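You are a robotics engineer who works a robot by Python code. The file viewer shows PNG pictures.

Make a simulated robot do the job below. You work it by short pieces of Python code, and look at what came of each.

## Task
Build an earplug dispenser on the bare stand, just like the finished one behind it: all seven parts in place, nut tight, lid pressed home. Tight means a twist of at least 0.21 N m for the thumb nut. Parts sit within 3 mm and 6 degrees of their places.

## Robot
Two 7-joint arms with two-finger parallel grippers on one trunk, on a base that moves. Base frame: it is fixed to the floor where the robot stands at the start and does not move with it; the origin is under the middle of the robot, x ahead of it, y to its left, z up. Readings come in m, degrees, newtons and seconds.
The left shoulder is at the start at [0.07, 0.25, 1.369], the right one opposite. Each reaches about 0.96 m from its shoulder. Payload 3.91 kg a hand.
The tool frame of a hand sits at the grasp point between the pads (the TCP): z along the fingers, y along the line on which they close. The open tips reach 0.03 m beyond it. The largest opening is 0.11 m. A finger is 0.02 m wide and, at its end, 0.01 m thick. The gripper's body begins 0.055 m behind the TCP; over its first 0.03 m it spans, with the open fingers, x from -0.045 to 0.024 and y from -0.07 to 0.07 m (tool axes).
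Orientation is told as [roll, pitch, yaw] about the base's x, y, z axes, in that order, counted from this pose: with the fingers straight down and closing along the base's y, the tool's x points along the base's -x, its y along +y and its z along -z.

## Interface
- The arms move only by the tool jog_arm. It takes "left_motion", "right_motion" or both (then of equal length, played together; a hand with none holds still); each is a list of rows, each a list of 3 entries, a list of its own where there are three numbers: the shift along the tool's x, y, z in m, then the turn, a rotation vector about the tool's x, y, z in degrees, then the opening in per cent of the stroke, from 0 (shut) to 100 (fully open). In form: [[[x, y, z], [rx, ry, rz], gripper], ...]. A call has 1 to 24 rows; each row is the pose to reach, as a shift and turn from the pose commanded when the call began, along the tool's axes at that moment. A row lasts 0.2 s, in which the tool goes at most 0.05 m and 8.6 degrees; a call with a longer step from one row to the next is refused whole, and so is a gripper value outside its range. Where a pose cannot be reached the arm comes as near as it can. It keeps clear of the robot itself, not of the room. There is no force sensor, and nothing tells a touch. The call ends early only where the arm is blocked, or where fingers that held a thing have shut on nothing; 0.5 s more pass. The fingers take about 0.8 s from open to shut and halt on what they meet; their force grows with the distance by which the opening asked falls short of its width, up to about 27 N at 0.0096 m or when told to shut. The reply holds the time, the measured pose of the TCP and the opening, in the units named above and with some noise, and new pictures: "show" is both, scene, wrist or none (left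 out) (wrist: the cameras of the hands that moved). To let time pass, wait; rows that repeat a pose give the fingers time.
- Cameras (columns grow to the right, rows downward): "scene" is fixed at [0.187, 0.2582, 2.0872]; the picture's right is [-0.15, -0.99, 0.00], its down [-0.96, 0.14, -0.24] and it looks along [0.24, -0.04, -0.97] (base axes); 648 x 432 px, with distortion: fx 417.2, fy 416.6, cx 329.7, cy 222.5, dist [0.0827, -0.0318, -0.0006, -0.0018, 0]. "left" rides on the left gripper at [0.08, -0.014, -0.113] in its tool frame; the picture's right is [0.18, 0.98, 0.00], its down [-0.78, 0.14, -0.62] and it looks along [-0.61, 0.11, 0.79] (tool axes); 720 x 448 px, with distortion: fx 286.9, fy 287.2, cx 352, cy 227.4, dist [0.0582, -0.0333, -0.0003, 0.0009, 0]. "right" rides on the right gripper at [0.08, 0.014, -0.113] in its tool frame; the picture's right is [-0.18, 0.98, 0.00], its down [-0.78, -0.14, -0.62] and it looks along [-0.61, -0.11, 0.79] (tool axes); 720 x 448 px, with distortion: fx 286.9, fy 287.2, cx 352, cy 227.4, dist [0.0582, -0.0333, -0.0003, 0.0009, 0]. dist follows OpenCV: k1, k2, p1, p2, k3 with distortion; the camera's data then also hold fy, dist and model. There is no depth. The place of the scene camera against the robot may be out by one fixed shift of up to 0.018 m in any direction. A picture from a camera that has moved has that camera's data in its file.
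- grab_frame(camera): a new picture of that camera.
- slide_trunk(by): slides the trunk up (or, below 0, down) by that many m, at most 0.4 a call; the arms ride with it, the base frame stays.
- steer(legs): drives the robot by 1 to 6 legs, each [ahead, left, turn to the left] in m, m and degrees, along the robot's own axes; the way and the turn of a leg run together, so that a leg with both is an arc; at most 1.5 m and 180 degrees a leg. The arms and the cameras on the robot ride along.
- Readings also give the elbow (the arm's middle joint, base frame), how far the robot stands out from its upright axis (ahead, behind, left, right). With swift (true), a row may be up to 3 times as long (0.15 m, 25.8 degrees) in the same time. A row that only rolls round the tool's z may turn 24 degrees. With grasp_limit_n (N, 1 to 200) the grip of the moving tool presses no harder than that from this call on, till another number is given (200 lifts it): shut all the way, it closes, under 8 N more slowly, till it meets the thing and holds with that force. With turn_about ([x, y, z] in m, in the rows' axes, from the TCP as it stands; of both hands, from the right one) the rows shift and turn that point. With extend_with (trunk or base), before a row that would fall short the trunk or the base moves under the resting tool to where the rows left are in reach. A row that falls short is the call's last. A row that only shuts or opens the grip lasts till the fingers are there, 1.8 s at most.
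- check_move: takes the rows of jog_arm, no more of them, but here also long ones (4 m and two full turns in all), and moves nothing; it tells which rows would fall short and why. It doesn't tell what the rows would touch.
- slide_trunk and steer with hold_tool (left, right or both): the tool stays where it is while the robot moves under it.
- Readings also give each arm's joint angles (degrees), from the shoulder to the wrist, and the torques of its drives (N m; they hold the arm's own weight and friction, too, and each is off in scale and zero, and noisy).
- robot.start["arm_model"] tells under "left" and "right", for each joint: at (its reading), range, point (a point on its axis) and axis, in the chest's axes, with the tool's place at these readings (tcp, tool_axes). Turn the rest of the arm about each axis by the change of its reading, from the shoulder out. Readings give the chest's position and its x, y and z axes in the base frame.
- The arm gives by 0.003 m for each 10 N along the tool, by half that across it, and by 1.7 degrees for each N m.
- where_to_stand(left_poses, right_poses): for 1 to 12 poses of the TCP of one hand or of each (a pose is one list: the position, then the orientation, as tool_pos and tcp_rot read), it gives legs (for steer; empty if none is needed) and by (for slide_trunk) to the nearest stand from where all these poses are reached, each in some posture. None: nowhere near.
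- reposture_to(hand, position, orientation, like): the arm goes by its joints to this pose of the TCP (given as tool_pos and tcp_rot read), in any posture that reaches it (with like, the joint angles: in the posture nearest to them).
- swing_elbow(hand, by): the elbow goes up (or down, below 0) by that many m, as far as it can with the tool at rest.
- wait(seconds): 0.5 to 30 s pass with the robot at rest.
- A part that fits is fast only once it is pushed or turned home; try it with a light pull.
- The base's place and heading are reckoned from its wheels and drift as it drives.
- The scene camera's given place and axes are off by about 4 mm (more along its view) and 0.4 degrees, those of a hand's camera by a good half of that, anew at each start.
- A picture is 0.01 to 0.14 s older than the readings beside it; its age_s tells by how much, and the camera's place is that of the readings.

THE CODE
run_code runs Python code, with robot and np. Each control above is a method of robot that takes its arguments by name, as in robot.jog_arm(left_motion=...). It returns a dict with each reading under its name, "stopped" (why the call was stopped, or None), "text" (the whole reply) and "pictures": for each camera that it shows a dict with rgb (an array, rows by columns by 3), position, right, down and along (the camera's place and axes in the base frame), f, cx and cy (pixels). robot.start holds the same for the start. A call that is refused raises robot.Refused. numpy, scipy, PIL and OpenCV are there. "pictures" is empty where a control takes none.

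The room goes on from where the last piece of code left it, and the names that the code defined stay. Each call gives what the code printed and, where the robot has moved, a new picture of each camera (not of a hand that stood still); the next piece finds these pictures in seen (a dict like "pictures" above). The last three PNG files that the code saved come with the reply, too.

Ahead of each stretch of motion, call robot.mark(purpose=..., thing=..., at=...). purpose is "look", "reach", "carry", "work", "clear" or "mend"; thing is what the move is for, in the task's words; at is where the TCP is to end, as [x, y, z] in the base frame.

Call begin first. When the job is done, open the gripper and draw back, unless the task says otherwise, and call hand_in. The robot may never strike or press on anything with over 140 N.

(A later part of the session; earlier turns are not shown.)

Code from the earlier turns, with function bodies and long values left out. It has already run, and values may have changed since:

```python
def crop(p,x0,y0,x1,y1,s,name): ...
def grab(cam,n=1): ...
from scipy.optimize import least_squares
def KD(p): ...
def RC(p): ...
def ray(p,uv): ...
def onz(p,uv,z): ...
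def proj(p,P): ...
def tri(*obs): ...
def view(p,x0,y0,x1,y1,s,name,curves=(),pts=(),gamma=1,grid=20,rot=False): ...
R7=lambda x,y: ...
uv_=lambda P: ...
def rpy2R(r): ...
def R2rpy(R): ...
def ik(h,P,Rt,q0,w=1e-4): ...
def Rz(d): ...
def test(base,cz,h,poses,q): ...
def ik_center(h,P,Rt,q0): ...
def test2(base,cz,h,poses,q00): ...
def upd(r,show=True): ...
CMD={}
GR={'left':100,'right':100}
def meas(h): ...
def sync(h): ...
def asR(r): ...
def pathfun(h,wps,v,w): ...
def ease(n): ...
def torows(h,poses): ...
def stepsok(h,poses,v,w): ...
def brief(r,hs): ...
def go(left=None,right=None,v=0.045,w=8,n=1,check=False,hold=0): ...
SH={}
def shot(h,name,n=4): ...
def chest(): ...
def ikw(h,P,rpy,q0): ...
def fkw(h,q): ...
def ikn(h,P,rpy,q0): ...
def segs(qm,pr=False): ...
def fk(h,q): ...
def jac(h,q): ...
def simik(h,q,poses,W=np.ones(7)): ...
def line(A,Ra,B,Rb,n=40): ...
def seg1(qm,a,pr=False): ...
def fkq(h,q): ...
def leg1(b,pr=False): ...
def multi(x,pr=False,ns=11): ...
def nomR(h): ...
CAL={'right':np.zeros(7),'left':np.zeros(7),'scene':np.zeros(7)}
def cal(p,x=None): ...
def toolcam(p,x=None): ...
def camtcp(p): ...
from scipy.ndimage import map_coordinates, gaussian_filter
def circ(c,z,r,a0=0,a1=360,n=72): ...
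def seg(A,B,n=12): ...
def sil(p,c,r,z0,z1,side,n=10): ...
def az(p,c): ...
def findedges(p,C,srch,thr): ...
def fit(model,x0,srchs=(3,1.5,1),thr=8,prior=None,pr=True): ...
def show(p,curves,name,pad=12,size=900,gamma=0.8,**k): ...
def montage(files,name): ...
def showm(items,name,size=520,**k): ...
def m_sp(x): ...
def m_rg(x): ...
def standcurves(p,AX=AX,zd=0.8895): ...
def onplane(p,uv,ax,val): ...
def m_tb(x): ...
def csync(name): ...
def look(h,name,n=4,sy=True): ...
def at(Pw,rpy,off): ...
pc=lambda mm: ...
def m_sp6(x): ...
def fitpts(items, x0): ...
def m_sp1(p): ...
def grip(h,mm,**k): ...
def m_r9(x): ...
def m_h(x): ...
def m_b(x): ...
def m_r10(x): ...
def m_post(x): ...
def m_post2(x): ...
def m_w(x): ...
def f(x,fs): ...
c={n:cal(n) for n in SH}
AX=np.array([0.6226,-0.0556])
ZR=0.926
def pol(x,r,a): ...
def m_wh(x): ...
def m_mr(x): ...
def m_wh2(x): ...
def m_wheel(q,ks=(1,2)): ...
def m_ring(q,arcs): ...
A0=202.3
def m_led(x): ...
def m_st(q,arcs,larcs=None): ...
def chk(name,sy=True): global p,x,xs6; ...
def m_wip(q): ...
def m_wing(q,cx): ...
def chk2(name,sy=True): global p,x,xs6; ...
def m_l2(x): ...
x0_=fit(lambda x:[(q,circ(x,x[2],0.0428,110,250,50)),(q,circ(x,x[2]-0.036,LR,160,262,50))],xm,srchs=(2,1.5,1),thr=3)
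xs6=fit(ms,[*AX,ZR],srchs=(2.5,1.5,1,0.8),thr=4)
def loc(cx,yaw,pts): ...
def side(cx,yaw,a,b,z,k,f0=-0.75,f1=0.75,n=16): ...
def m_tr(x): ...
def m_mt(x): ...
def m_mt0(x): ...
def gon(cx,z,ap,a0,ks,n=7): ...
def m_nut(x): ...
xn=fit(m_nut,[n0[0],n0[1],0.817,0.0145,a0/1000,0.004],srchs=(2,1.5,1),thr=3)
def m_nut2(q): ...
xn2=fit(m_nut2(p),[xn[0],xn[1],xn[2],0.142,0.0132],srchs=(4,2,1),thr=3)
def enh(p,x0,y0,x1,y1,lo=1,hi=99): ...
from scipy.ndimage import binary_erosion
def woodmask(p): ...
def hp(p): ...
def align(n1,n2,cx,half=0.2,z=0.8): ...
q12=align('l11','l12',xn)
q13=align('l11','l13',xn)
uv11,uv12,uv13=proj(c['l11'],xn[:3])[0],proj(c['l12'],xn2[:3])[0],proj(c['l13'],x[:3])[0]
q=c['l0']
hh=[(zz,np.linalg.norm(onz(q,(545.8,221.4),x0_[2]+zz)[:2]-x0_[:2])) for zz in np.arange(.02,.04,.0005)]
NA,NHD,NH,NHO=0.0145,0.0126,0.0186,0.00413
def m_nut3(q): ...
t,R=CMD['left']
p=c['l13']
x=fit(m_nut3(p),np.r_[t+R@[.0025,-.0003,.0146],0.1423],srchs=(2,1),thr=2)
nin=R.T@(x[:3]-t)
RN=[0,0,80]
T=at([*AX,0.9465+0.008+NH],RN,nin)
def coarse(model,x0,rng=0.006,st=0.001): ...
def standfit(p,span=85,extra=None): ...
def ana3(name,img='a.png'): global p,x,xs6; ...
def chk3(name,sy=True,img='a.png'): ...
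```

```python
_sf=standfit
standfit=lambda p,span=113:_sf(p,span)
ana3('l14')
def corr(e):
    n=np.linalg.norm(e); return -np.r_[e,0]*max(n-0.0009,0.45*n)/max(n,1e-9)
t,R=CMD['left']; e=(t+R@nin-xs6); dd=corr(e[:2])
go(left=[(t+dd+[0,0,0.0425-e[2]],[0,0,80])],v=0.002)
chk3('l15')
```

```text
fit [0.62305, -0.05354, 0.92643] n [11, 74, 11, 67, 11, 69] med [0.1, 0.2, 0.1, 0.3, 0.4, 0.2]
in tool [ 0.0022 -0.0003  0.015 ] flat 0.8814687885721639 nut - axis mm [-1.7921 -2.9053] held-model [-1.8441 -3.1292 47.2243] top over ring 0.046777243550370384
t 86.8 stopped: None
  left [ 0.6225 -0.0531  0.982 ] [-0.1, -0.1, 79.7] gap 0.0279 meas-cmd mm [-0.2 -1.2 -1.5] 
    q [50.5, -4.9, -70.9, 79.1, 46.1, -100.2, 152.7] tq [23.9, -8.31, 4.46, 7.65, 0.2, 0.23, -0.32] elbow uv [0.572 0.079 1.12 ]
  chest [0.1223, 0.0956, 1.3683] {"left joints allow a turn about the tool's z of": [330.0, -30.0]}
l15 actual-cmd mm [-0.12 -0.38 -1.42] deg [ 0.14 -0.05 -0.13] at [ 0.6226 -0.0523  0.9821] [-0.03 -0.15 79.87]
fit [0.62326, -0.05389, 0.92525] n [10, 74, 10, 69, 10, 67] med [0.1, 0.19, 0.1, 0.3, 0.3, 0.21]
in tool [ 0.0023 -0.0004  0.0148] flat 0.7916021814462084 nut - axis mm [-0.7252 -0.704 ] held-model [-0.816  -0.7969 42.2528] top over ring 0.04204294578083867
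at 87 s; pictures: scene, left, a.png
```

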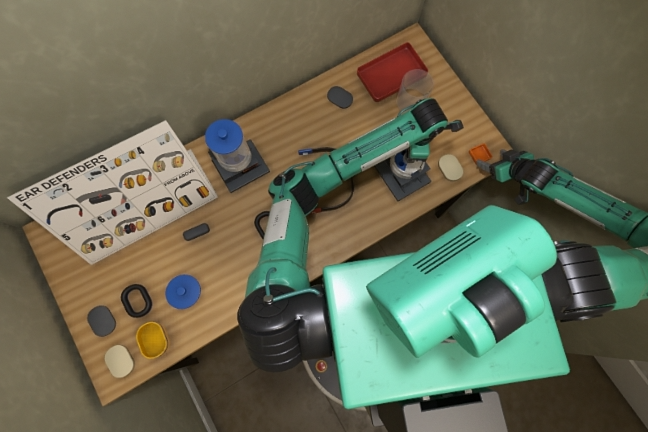

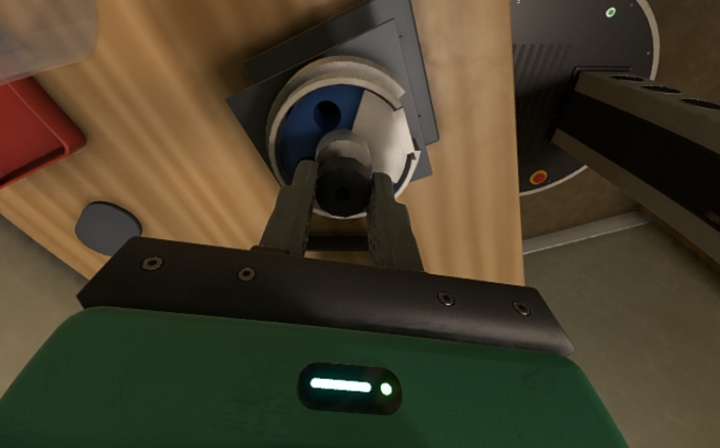

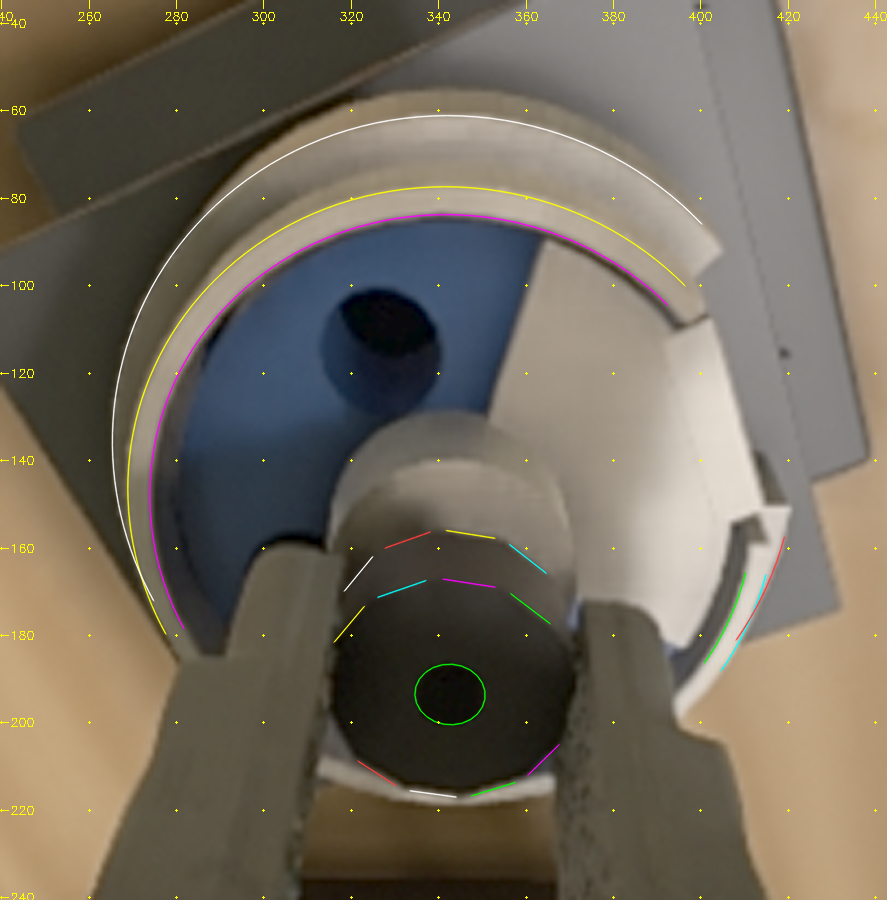

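```python
t,R=CMD['left']; dd=np.array([0.0007,0.0007,0])
go(left=[(t+dd+[0,0,-0.0015],R),(t+dd+[0,0,-0.0065],R)],v=0.002)
chk3('l16',False)
```

```text
t 88.0 stopped: None
  left [ 0.623  -0.0527  0.978 ] [-0.2, 0.0, 79.7] gap 0.0279 meas-cmd mm [-0.3 -1.1  2.4] 
    q [50.2, -4.9, -71.0, 78.7, 45.8, -99.6, 152.4] tq [21.58, -6.19, 4.5, 5.41, 0.03, -0.21, -0.36] elbow uv [0.575 0.084 1.12 ]
  chest [0.1218, 0.0958, 1.3683] {"left joints allow a turn about the tool's z of": [330.0, -30.0]}
l16 actual-cmd mm [-1.04 -0.55  3.59] deg [-0.08 -0.04 -0.13] at [ 0.6222 -0.0522  0.9792] [-0.08 -0.08 79.74]
fit [0.6221, -0.05402, 0.92665] n [11, 74, 11, 67, 11, 69] med [0.11, 0.2, 0.11, 0.3, 0.2, 0.3]
in tool [ 0.0026 -0.0003  0.0148] flat 1.0225349497487741 nut - axis mm [ 0.0123 -0.7278] held-model [ 0.015  -0.5391 37.9416] top over ring 0.03769733775233719
at 88 s; pictures: scene, left, a.png
```

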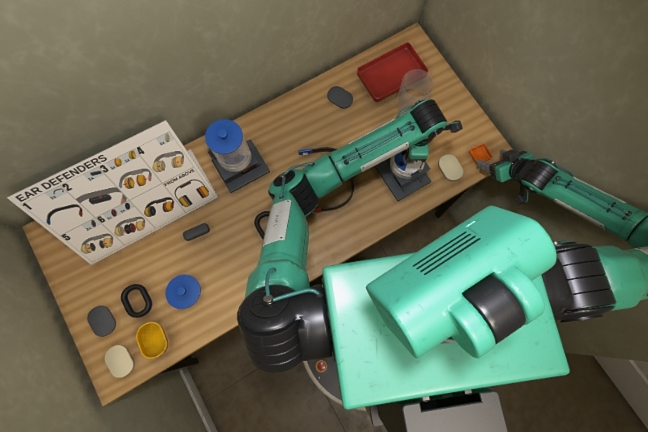

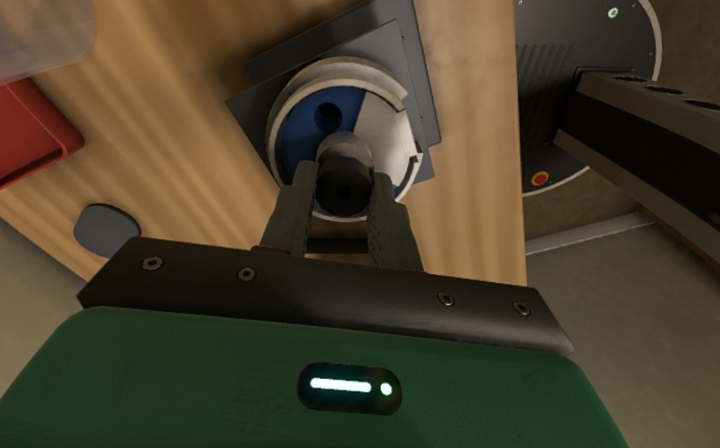

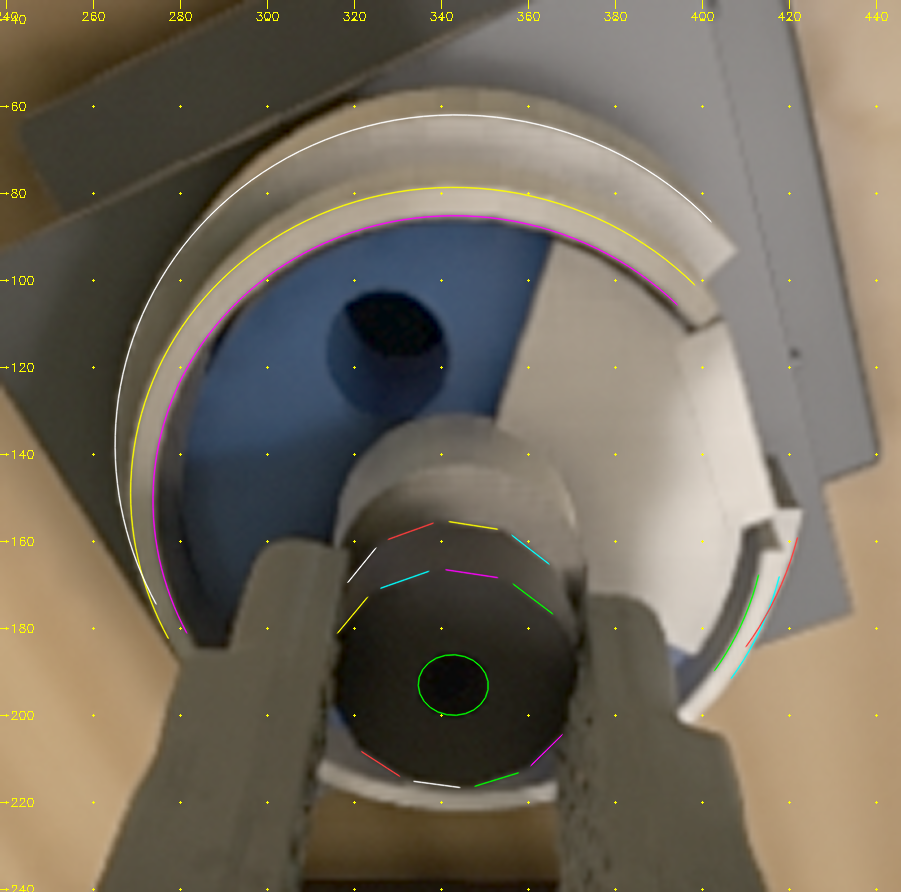

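```python
def spin(h,deg,dz,pivot,step=20,g=None,**k):
    n=max(2,int(np.ceil(abs(deg)/step)))
    while np.diff(np.r_[0,ease(n)]).max()*abs(deg)>step*1.05: n+=1
    g=GR[h] if g is None else g
    rows=[[[0,0,float(dz*s)],[0,0,float(deg*s)],g] for s in ease(n)]
    r=upd(robot.jog_arm(**{h+'_motion':rows},turn_about=[float(v) for v in pivot],**k),False)
    t,R=CMD[h]; pv=t+R@(np.array(pivot)+[0,0,dz]); R2=R@Rz(deg); CMD[h]=(pv-R2@pivot,R2); GR[h]=g; brief(r,[h]); return r
robot.mark(purpose='work',thing='thumb nut',at=[AX[0],AX[1],0.973])
PIV=np.array([0.0022,-0.0003,0.025])
spin('left',150,0.0005,PIV)
chk3('l17',False)
```

```text
t 90.2 stopped: None
  left [ 0.6253 -0.0572  0.9765] [-0.2, 0.1, -69.8] gap 0.0271 meas-cmd mm [ 1.1 -1.4  1.4] 
    q [65.8, -3.1, -90.7, 77.5, 66.3, -85.4, 11.9] tq [25.54, -5.04, 5.06, 3.89, -0.12, 0.28, -0.27] elbow uv [0.629 0.072 1.206]
  chest [0.1218, 0.096, 1.3687] {"left joints allow a turn about the tool's z of": [180.0, -180.0]}
l17 actual-cmd mm [-0.61 -0.58  3.26] deg [-0.23  0.27  0.39] at [ 0.6236 -0.0564  0.9784] [ -0.23  -0.01 -69.74]
Traceback (most recent call last):
  File "code73", line 25, in chk3
    def chk3(name,sy=True,img='a.png'): look('left',name,sy=sy); ana3(name,img)
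                                                                 ~~~~^^^^^^^^^^
  File "code73", line 22, in ana3
    x=fit(m_nut3(p),np.r_[t+R@nin,(yw+90)/1000],pr=False,thr=2,srchs=(2,1,1))
  File "code28", line 28, in fit
    s=least_squares(f,x,loss='cauchy',f_scale=0.5,x_scale=0.001,max_nfev=40); x=s.x
  File "code28", line 25, in f
    o=[np.sum((proj(p,C)-E)*nr,1)[ok] for (p,C),(E,nr,ok) in zip(model(x),ED)]
               ~~~~~~~~~^~
ValueError: operands could not be broadcast together with shapes (24,2) (7,2)
at 90 s; pictures: scene, left
```

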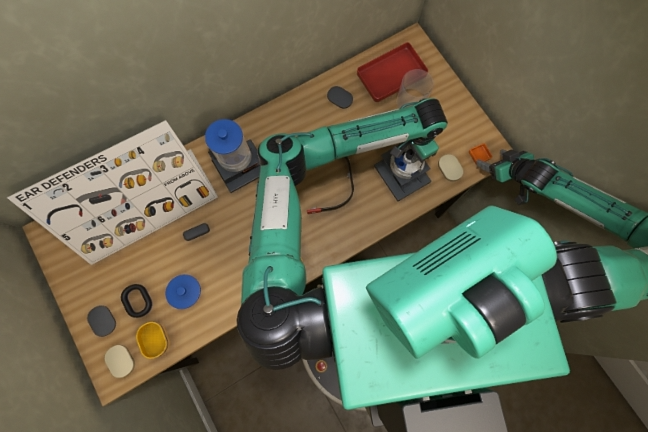

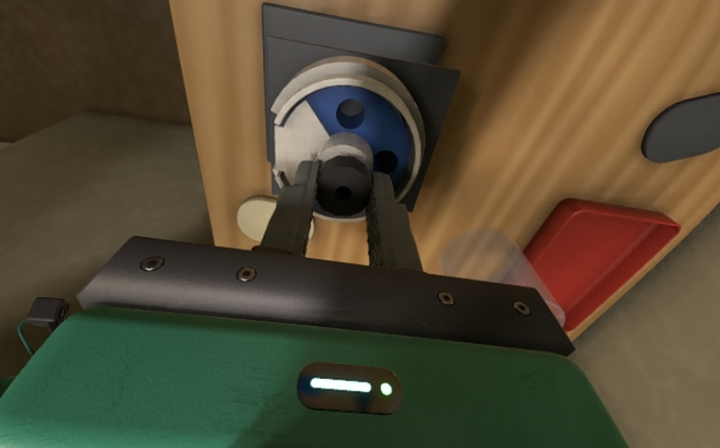

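```python
def m_nut3(q):
    def m(x):  # x[3]: normal of the flat on the +y pad
        return [(q,C) for C in gon(x,x[2],NA,x[3]*1000,[2,3,4,8,9,10])+gon(x,x[2]-NHD,NA,x[3]*1000,[2,3,4])]+[(q,circ(x,x[2],NHO,n=24))]
    return m
ana3('l17')
```

```text
fit [0.62243, -0.05434, 0.92698] n [85, 79, 76] med [0.29, 0.3, 0.2]
in tool [ 0.003  -0.0003  0.0145] flat 6.933462957256111 nut - axis mm [-0.1974  0.6697] held-model [ 0.0002  0.0726 36.7818] top over ring 0.036893078244358946
at 90 s; pictures: a.png
```

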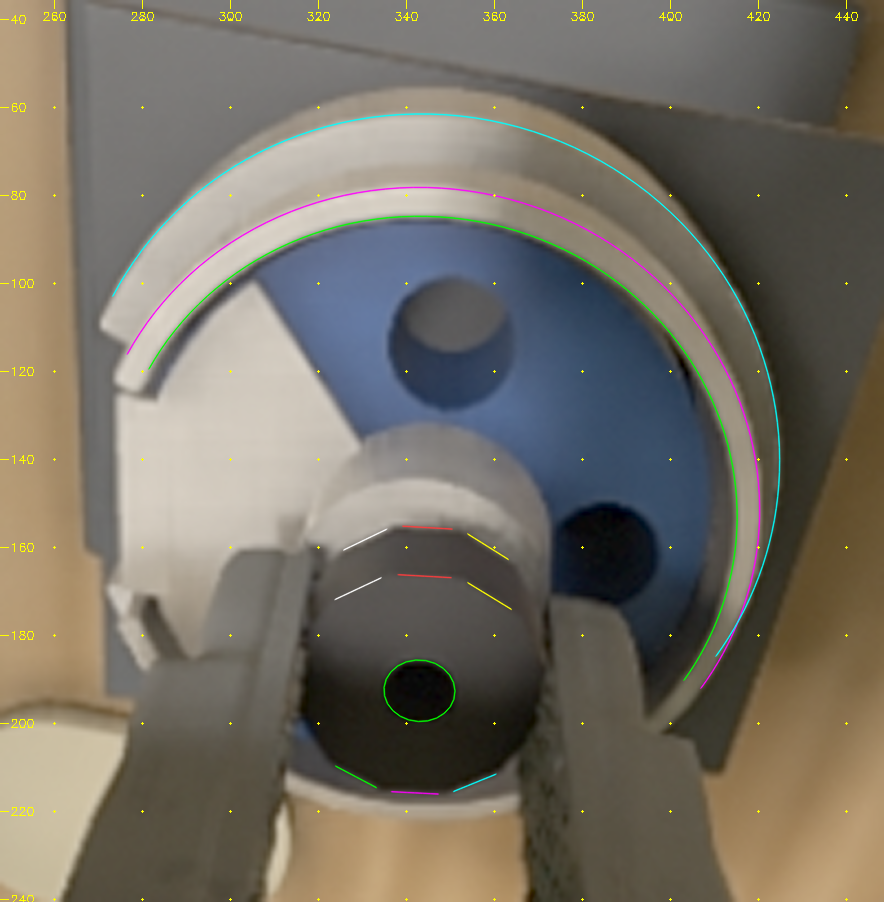

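```python
PIV=np.array([0.0026,-0.0003,0.025])
spin('left',165,0.0009,PIV)
chk3('l18',False)
```

```text
t 92.5 stopped: None
  left [ 0.6224 -0.0531  0.9769] [0.2, -0.2, 125.4] gap 0.0271 meas-cmd mm [ 1.1 -1.6  2.7] 
    q [75.8, -3.6, -103.5, 78.6, 78.3, -75.1, -149.2] tq [25.22, -4.18, 5.26, 2.79, 0.17, -0.12, -0.38] elbow uv [0.646 0.065 1.267]
  chest [0.1224, 0.0956, 1.3681] {"left joints allow a turn about the tool's z of": [20.0, -350.0]}
l18 actual-cmd mm [ 0.14 -1.36  3.47] deg [-0.19  0.47  0.54] at [ 0.6214 -0.0529  0.9777] [  0.36  -0.2  125.41]
fit [0.62274, -0.05445, 0.92639] n [98, 91, 90] med [0.2, 0.28, 0.42]
in tool [ 0.0029 -0.0003  0.0143] flat 6.280276901237869 nut - axis mm [ 0.5084 -0.6348] held-model [ 0.2207 -0.1875 36.677 ] top over ring 0.03698770523133499
at 92 s; pictures: scene, left, a.png
```

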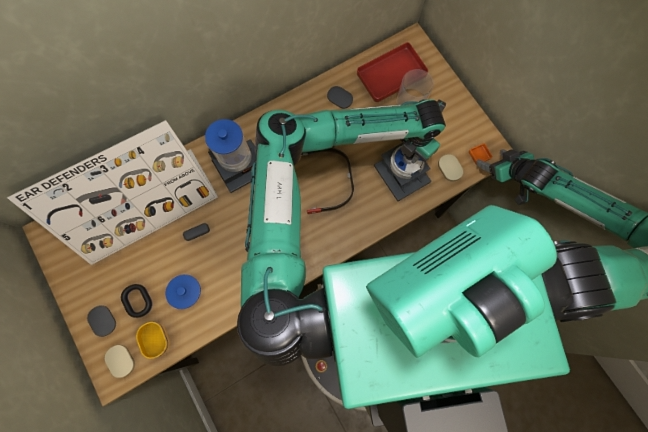

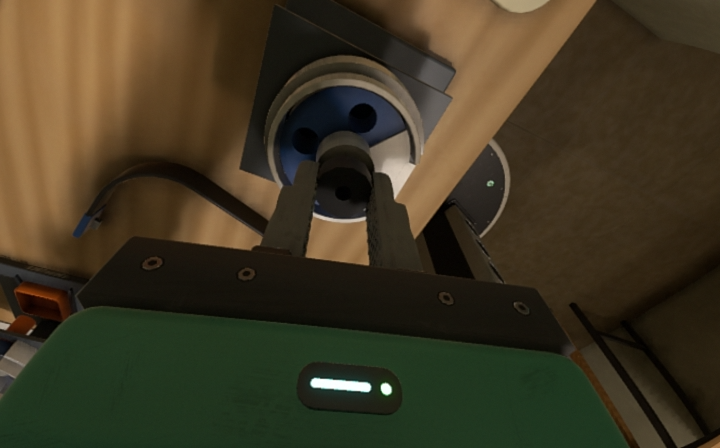

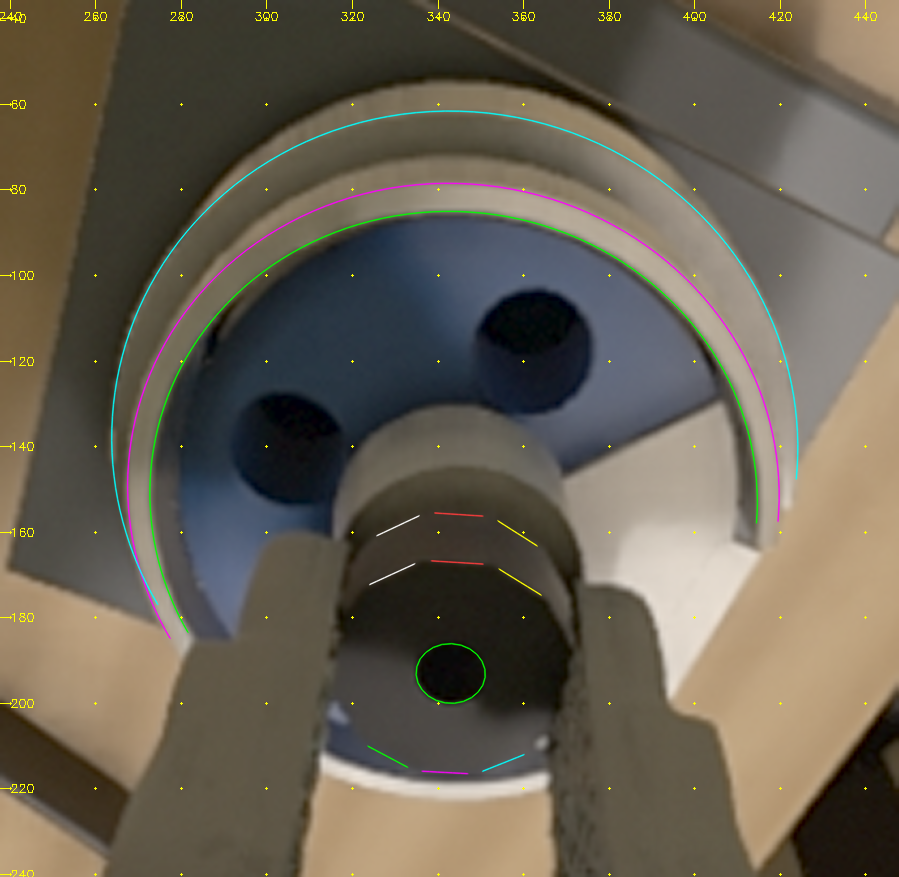

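```python
def rewind(deg,lift,force=9,dxy=(0,0)):
    t,R=CMD['left']; d=R.T@np.array([dxy[0],dxy[1],lift]); d=[float(v) for v in d]
    n=int(np.ceil(deg/23))
    while np.diff(np.r_[0,ease(n)]).max()*deg>23.5: n+=1
    rows=[[d,[0,0,0],0],[d,[0,0,0],pc(38)]]+[[d,[0,0,float(-deg*s)],pc(38)] for s in ease(n)]+[[d,[0,0,float(-deg)],pc(38)],[d,[0,0,float(-deg)],0]]
    r=upd(robot.jog_arm(left_motion=rows,turn_about=PIV.tolist(),grasp_limit_n=force),False)
    pv=t+R@(PIV+d); R2=R@Rz(-deg); CMD['left']=(pv-R2@PIV,R2); GR['left']=0; brief(r,['left']); return r
r=rewind(306.5,0.0018)
chk3('l19',False)
```

```text
t 97.3 stopped: None
  left [ 0.6252 -0.0522  0.9758] [0.0, 0.1, 71.5] gap 0.0284 meas-cmd mm [ 1.6 -1.3 -0.2] 
    q [52.2, -4.1, -73.6, 78.5, 48.9, -97.7, 145.5] tq [23.66, -8.31, 4.63, 7.49, 0.3, -0.47, -0.33] elbow uv [0.583 0.087 1.13 ]
  chest [0.1206, 0.0955, 1.3701] {"left joints allow a turn about the tool's z of": [330.0, -40.0]}
l19 actual-cmd mm [-1.15 -0.27  1.88] deg [-0.27  0.26  0.26] at [ 0.6224 -0.0512  0.9779] [ 0.16  0.19 71.63]
fit [0.62161, -0.05421, 0.92657] n [15, 70, 12, 64, 15, 64] med [0.1, 0.24, 0.1, 0.3, 0.2, 0.21]
in tool [ 0.0039 -0.0003  0.0145] flat 0.4303107056870914 nut - axis mm [-0.2041 -0.7775] held-model [ 0.2984  0.6522 36.7221] top over ring 0.036788996368972926
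at 97 s; pictures: scene, left, a.png
```

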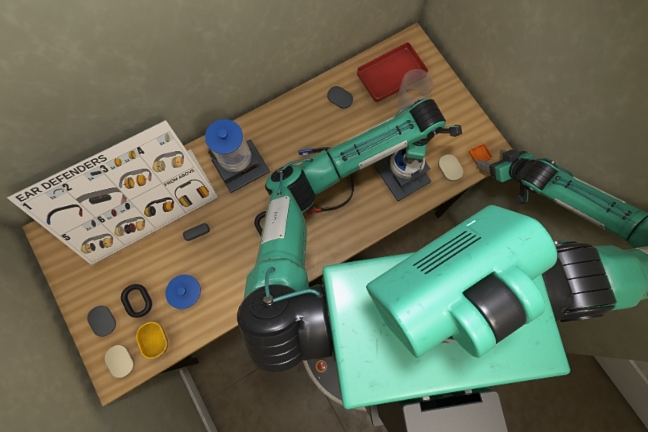

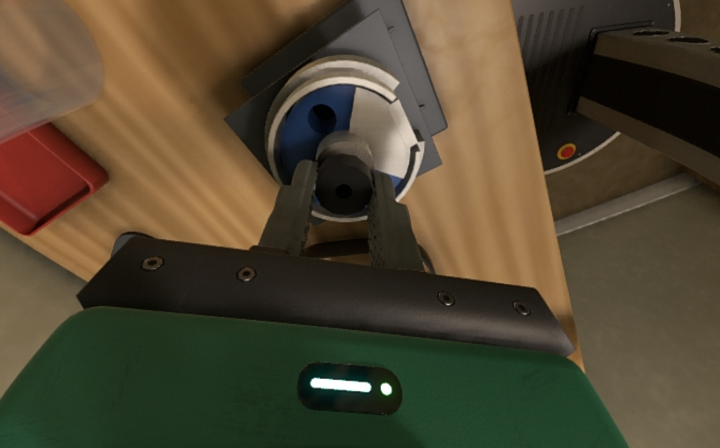

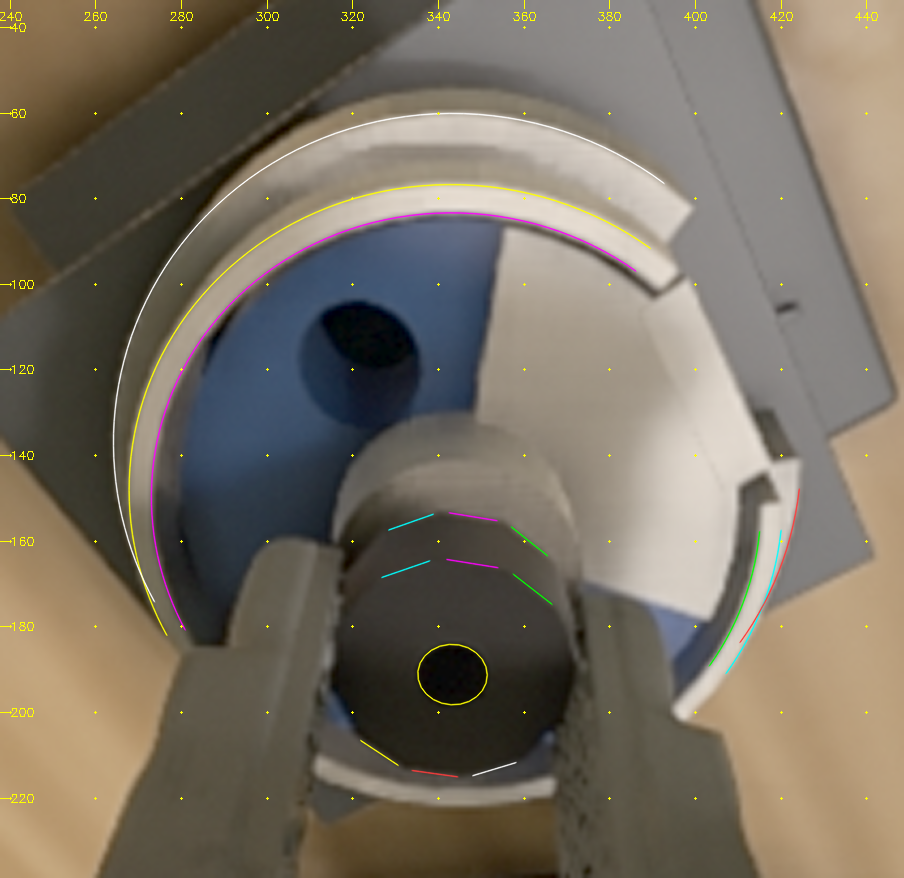

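```python
PIV=np.array([0.0033,-0.0003,0.025])
spin('left',318,0.0014,PIV,step=22)
chk3('l20',False)
```

```text
t 101.1 stopped: None
  left [ 0.6228 -0.0531  0.9748] [0.3, 0.0, 113.1] gap 0.0281 meas-cmd mm [ 1.6 -1.9  0.2] 
    q [76.6, -3.7, -104.7, 78.9, 79.1, -73.9, -161.1] tq [25.65, -3.92, 6.51, 3.3, 0.64, -0.44, -0.4] elbow uv [0.649 0.063 1.272]
  chest [0.1234, 0.0961, 1.3688] {"left joints allow a turn about the tool's z of": [10.0, -360.0]}
l20 actual-cmd mm [ 0.21 -0.52  0.07] deg [-0.26  0.31 -0.17] at [ 0.6214 -0.0517  0.9747] [  0.28   0.   113.2 ]
fit [0.62277, -0.05443, 0.92499] n [91, 81, 84] med [0.17, 0.23, 0.3]
in tool [ 0.0038 -0.0002  0.0141] flat -1.1984385039039864 nut - axis mm [ 0.292  -0.7341] held-model [-0.1896  0.5999 35.0875] top over ring 0.03557626183060347
at 101 s; pictures: scene, left, a.png
```

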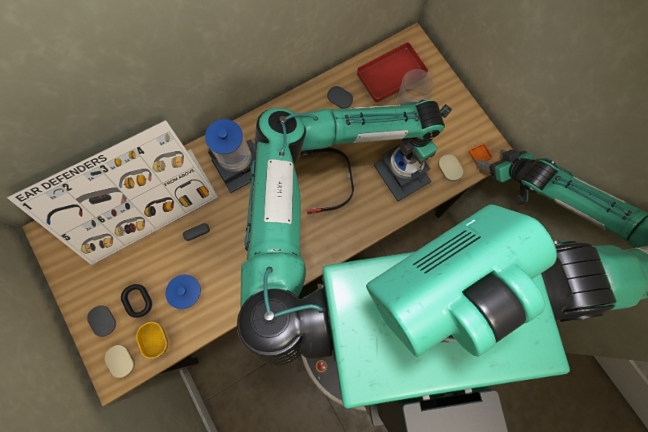

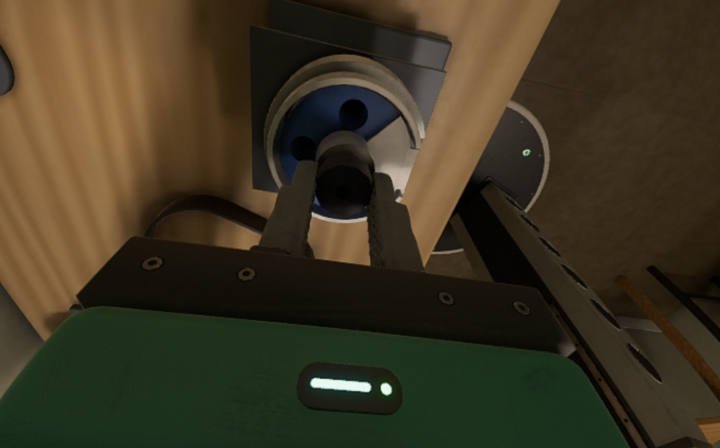

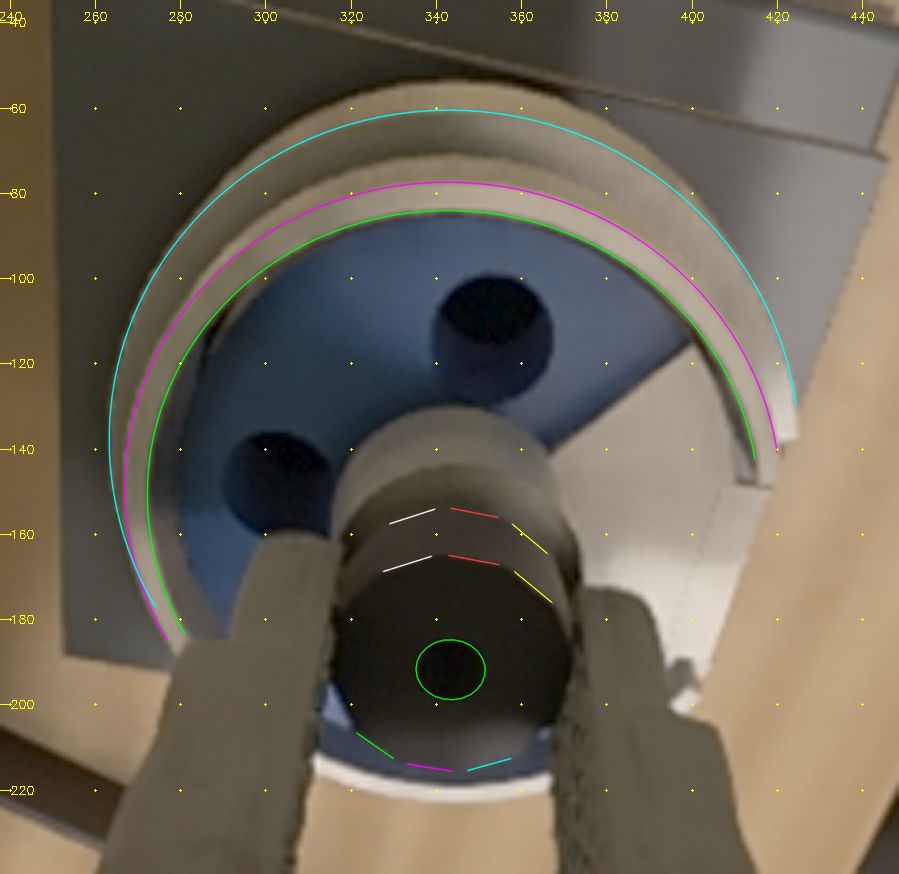

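```python
r=rewind(329,0.0)
if not r['stopped'] and 0.026<r['left_finger_gap']<0.030:
    spin('left',329,0.0012,PIV,step=22)
chk3('l21',False)
```

```text
t 106.5 stopped: None
  left [ 0.6242 -0.0519  0.9758] [0.1, 0.4, 82.4] gap 0.0282 meas-cmd mm [ 1.2 -1.1  1.2] 
    q [50.9, -4.3, -72.2, 78.8, 47.2, -98.5, 155.6] tq [23.48, -7.91, 5.05, 8.08, 0.51, -0.37, -0.39] elbow uv [0.58  0.086 1.124]
  chest [0.1231, 0.0961, 1.3688] {"left joints allow a turn about the tool's z of": [340.0, -30.0]}
t 110.1 stopped: None
  left [ 0.6228 -0.0522  0.9742] [0.2, 0.1, 113.3] gap 0.0276 meas-cmd mm [ 1.6 -1.   0.8] 
    q [76.5, -3.7, -104.8, 79.0, 78.9, -73.7, -160.7] tq [25.26, -4.01, 5.41, 4.85, 0.88, -0.67, -0.31] elbow uv [0.647 0.063 1.27 ]
  chest [0.1239, 0.0957, 1.3685] {"left joints allow a turn about the tool's z of": [10.0, -360.0]}
l21 actual-cmd mm [ 0.85 -0.04  1.27] deg [-0.32  0.16 -0.04] at [ 0.6221 -0.0512  0.9747] [  0.17   0.12 113.33]
fit [0.62323, -0.0533, 0.92663] n [92, 78, 81] med [0.18, 0.33, 0.38]
in tool [ 0.0032 -0.0002  0.0134] flat 8.187586419826559 nut - axis mm [ 0.3045 -0.8795] held-model [ 0.0427 -0.0723 33.4528] top over ring 0.034640365789886385
at 110 s; pictures: scene, a.png
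```

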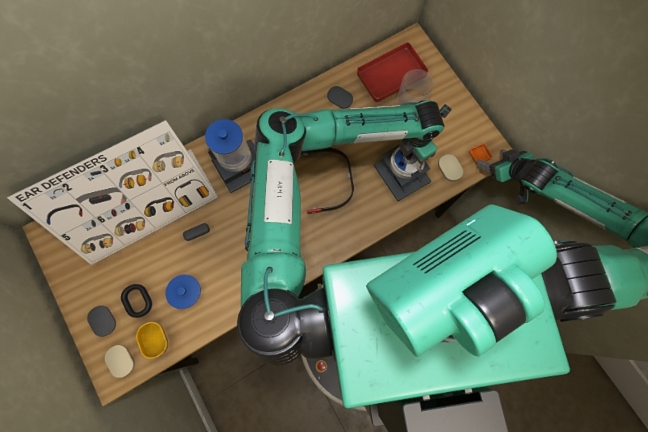

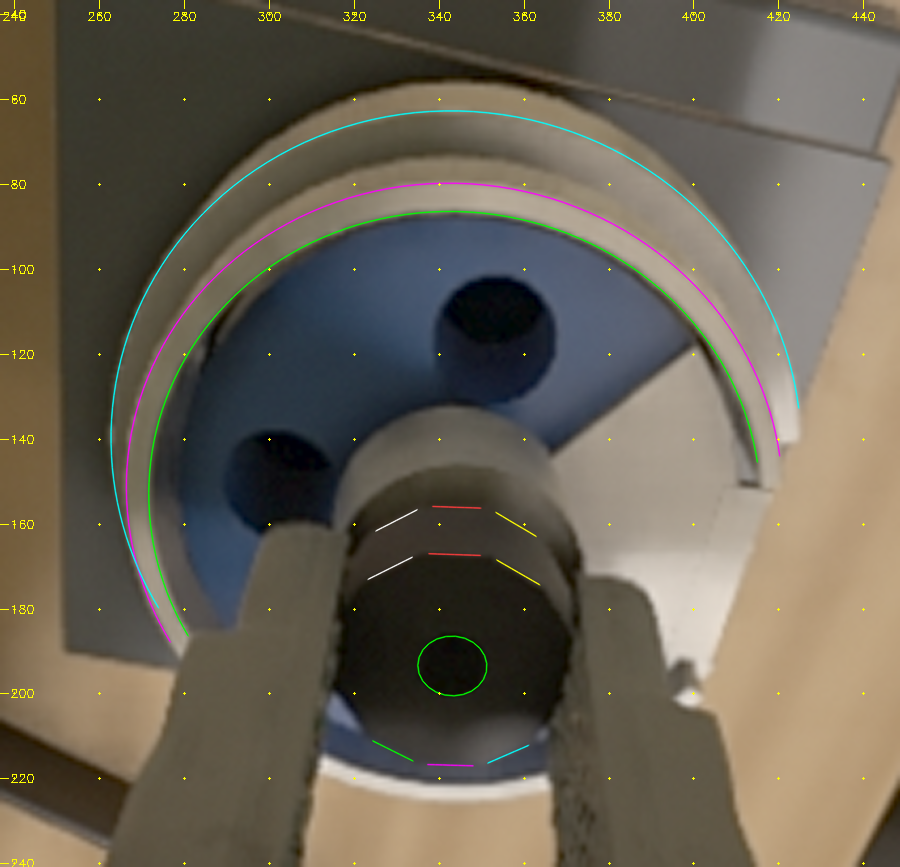

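```python
r=rewind(336,0.0003)
if not r['stopped'] and 0.026<r['left_finger_gap']<0.030:
    chk3('l22',False,'_x.bmp')
    spin('left',168,0.0006,PIV,step=22)
chk3('l23',False)
```

```text
t 115.6 stopped: None
  left [ 0.6245 -0.0511  0.9735] [0.3, 0.0, 89.6] gap 0.0295 meas-cmd mm [ 2.  -0.3 -0.2] 
    q [50.8, -4.5, -72.0, 78.4, 47.1, -98.8, 162.6] tq [25.51, -10.43, 5.19, 7.2, 0.42, 0.78, -0.38] elbow uv [0.572 0.086 1.122]
  chest [0.121, 0.0955, 1.3686] {"left joints allow a turn about the tool's z of": [340.0, -20.0]}
l22 actual-cmd mm [ 0.92 -0.44  1.35] deg [-0.16  0.38  0.27] at [ 0.6235 -0.0513  0.9751] [ 0.33  0.02 89.63]
fit [0.62351, -0.05515, 0.92643] n [6, 80, 6, 73, 6, 75] med [0.16, 0.18, 0.11, 0.31, 0.4, 0.29]
in tool [ 0.01   -0.0011  0.0021] flat 1.3338473202676653 nut - axis mm [ 0.9361 -6.1357] held-model [ 0.1594  1.5055 34.0215] top over ring 0.046553838827630756
t 117.8 stopped: None
  left [ 0.6246 -0.0587  0.9737] [0.0, -0.1, -78.5] gap 0.0295 meas-cmd mm [ 0.8 -1.4  0.6] 
    q [67.6, -3.2, -93.5, 77.5, 68.5, -83.1, 4.0] tq [26.0, -6.21, 5.52, 3.85, 0.54, -0.31, -0.23] elbow uv [0.629 0.072 1.216]
  chest [0.1211, 0.0948, 1.3671] {"left joints allow a turn about the tool's z of": [170.0, -190.0]}
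l23 actual-cmd mm [-0.21 -1.18  1.29] deg [-0.25  0.17  0.02] at [ 0.6235 -0.0585  0.9744] [ -0.13  -0.08 -78.62]
fit [0.62255, -0.05497, 0.92654] n [90, 84, 80] med [0.2, 0.21, 0.15]
in tool [ 0.0043 -0.0002  0.014 ] flat 2.3533539732695203 nut - axis mm [-0.1184  0.6875] held-model [ 0.201  -1.2441 33.2449] top over ring 0.03382920619278407
at 118 s; pictures: scene, left, a.png
```

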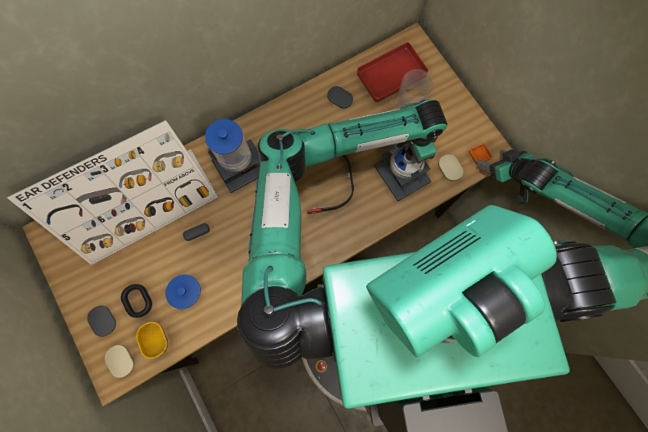

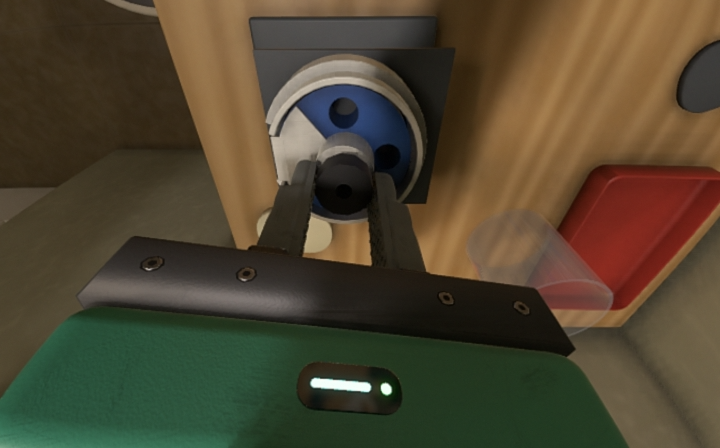

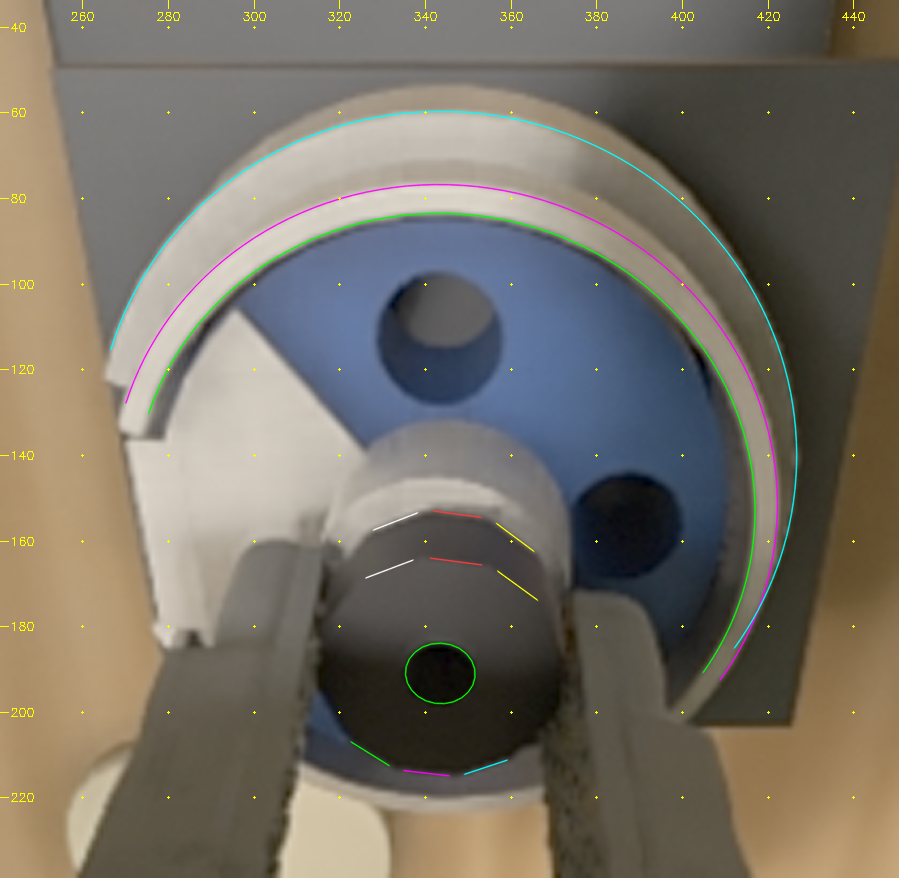

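```python
PIV=np.array([0.0036,-0.0003,0.025])
spin('left',160,0.0006,PIV,step=22,grasp_limit_n=11)
chk3('l24',False)
```

```text
t 119.9 stopped: None
  left [ 0.6205 -0.0506  0.9723] [0.3, -0.3, 121.0] gap 0.0292 meas-cmd mm [-0.1  0.3 -0.2] 
    q [76.7, -3.8, -105.3, 78.7, 79.5, -73.5, -153.1] tq [26.13, -3.3, 5.23, 1.97, 0.44, -0.75, -0.27] elbow uv [0.646 0.061 1.275]
  chest [0.1227, 0.0956, 1.3684] {"left joints allow a turn about the tool's z of": [20.0, -350.0]}
l24 actual-cmd mm [-0.36 -1.24  0.96] deg [-0.1   0.39 -0.29] at [ 0.6203 -0.0521  0.9735] [  0.27  -0.21 121.08]
fit [0.62217, -0.05501, 0.92617] n [95, 89, 85] med [0.19, 0.31, 0.39]
in tool [ 0.0042 -0.0001  0.0141] flat 2.843814940829418 nut - axis mm [ 0.2728 -0.6203] held-model [-0.5146  0.9933 32.6903] top over ring 0.03318978531891181
at 120 s; pictures: scene, left, a.png
```

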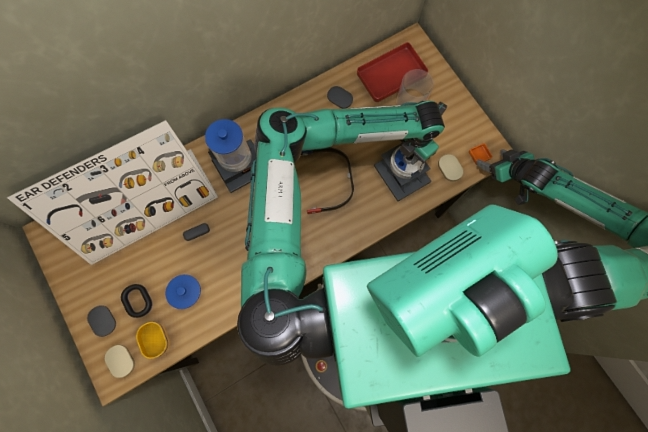

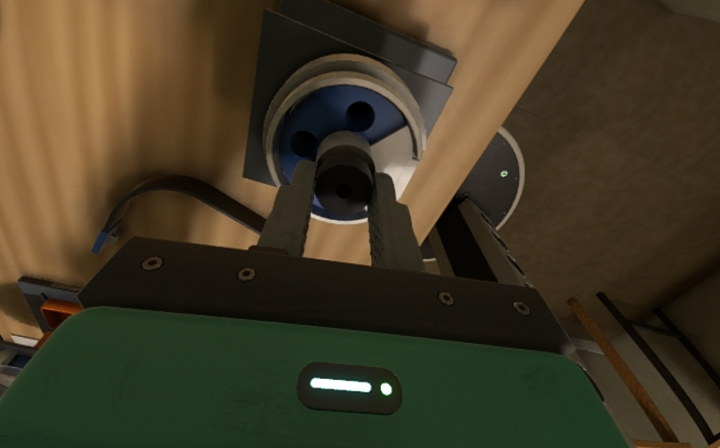

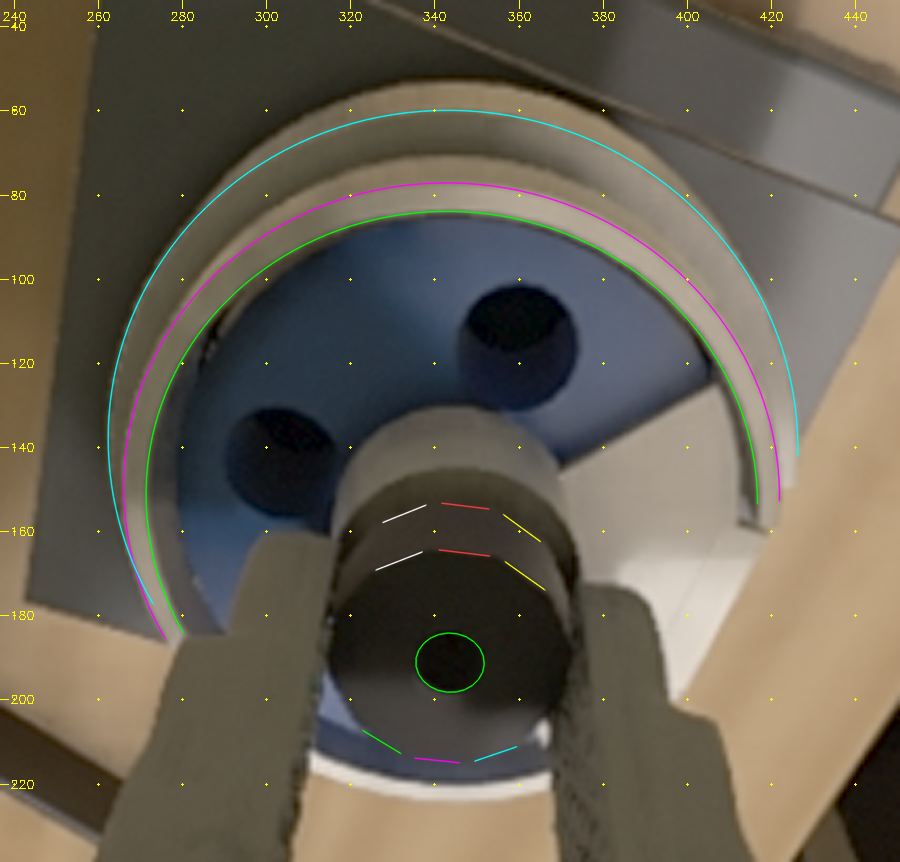

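```python
r=rewind(302.5,0.0002,force=12)
LOG=[]
if not r['stopped'] and 0.026<r['left_finger_gap']<0.030:
    for i in range(3):
        r=spin('left',90,0.0003,PIV,step=20)
        chk3('l25_%d'%i,False)
        tq=r['left_joint torques'][6]; fl_=x[3]*1000-R2rpy(camtcp('l25_%d'%i)[1])[2]-90
        if r['stopped'] or abs(tq+0.33)>0.13 or abs(fl_)>5: break
```

```text
t 124.9 stopped: None
  left [ 0.6237 -0.052   0.9733] [0.1, 0.3, 64.0] gap 0.0284 meas-cmd mm [-0.4 -1.5  0.6] 
    q [54.1, -3.4, -76.5, 78.3, 51.7, -95.4, 139.4] tq [23.48, -7.09, 5.14, 7.81, 0.45, -0.44, -0.31] elbow uv [0.591 0.089 1.139]
  chest [0.1227, 0.0959, 1.3682] {"left joints allow a turn about the tool's z of": [320.0, -50.0]}
t 126.5 stopped: None
  left [ 0.6263 -0.0569  0.9721] [-0.1, -0.1, -26.4] gap 0.0283 meas-cmd mm [ 0.2 -1.8 -0.3] 
    q [63.9, -2.9, -88.8, 77.2, 64.0, -86.5, 54.2] tq [26.36, -4.61, 6.31, 3.41, 0.25, -0.91, -0.32] elbow uv [0.621 0.077 1.194]
  chest [0.1221, 0.0943, 1.369] {"left joints allow a turn about the tool's z of": [230.0, -140.0]}
l25_0 actual-cmd mm [ 0.01 -1.57  0.5 ] deg [-0.3   0.03 -0.26] at [ 0.6261 -0.0567  0.9729] [ -0.13  -0.09 -26.39]
fit [0.6225, -0.05528, 0.92601] n [64, 21, 61, 18, 60, 19] med [0.1, 0.11, 0.2, 0.29, 0.2, 0.11]
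in tool [ 0.0049 -0.0004  0.0132] flat 1.1069160692953233 nut - axis mm [-0.8899  0.3878] held-model [ 1.3642 -0.6626 32.2937] top over ring 0.03366023236057336
t 128.1 stopped: None
  left [ 0.6235 -0.0581  0.9716] [-0.3, 0.0, -115.7] gap 0.0275 meas-cmd mm [ 2.1 -0.9 -0.5] 
    q [70.5, -3.6, -97.6, 77.5, 72.2, -80.0, -31.8] tq [26.58, -5.27, 6.57, 4.64, 0.11, 0.03, -0.46] elbow uv [0.632 0.067 1.234]
  chest [0.1221, 0.0947, 1.369] {"left joints allow a turn about the tool's z of": [140.0, -230.0]}
l25_1 actual-cmd mm [ 0.45 -0.85 -0.54] deg [-0.07  0.45  0.53] at [ 0.6219 -0.058   0.9716] [  -0.39   -0.11 -115.6 ]
fit [0.62284, -0.05509, 0.92517] n [108, 93, 101] med [0.1, 0.3, 0.2]
in tool [ 0.0038 -0.0003  0.0137] flat 7.606822818269066 nut - axis mm [0.3404 0.6069] held-model [-0.2872 -0.6495 31.7836] top over ring 0.03269131335761
at 128 s; pictures: scene, left, a.png
```

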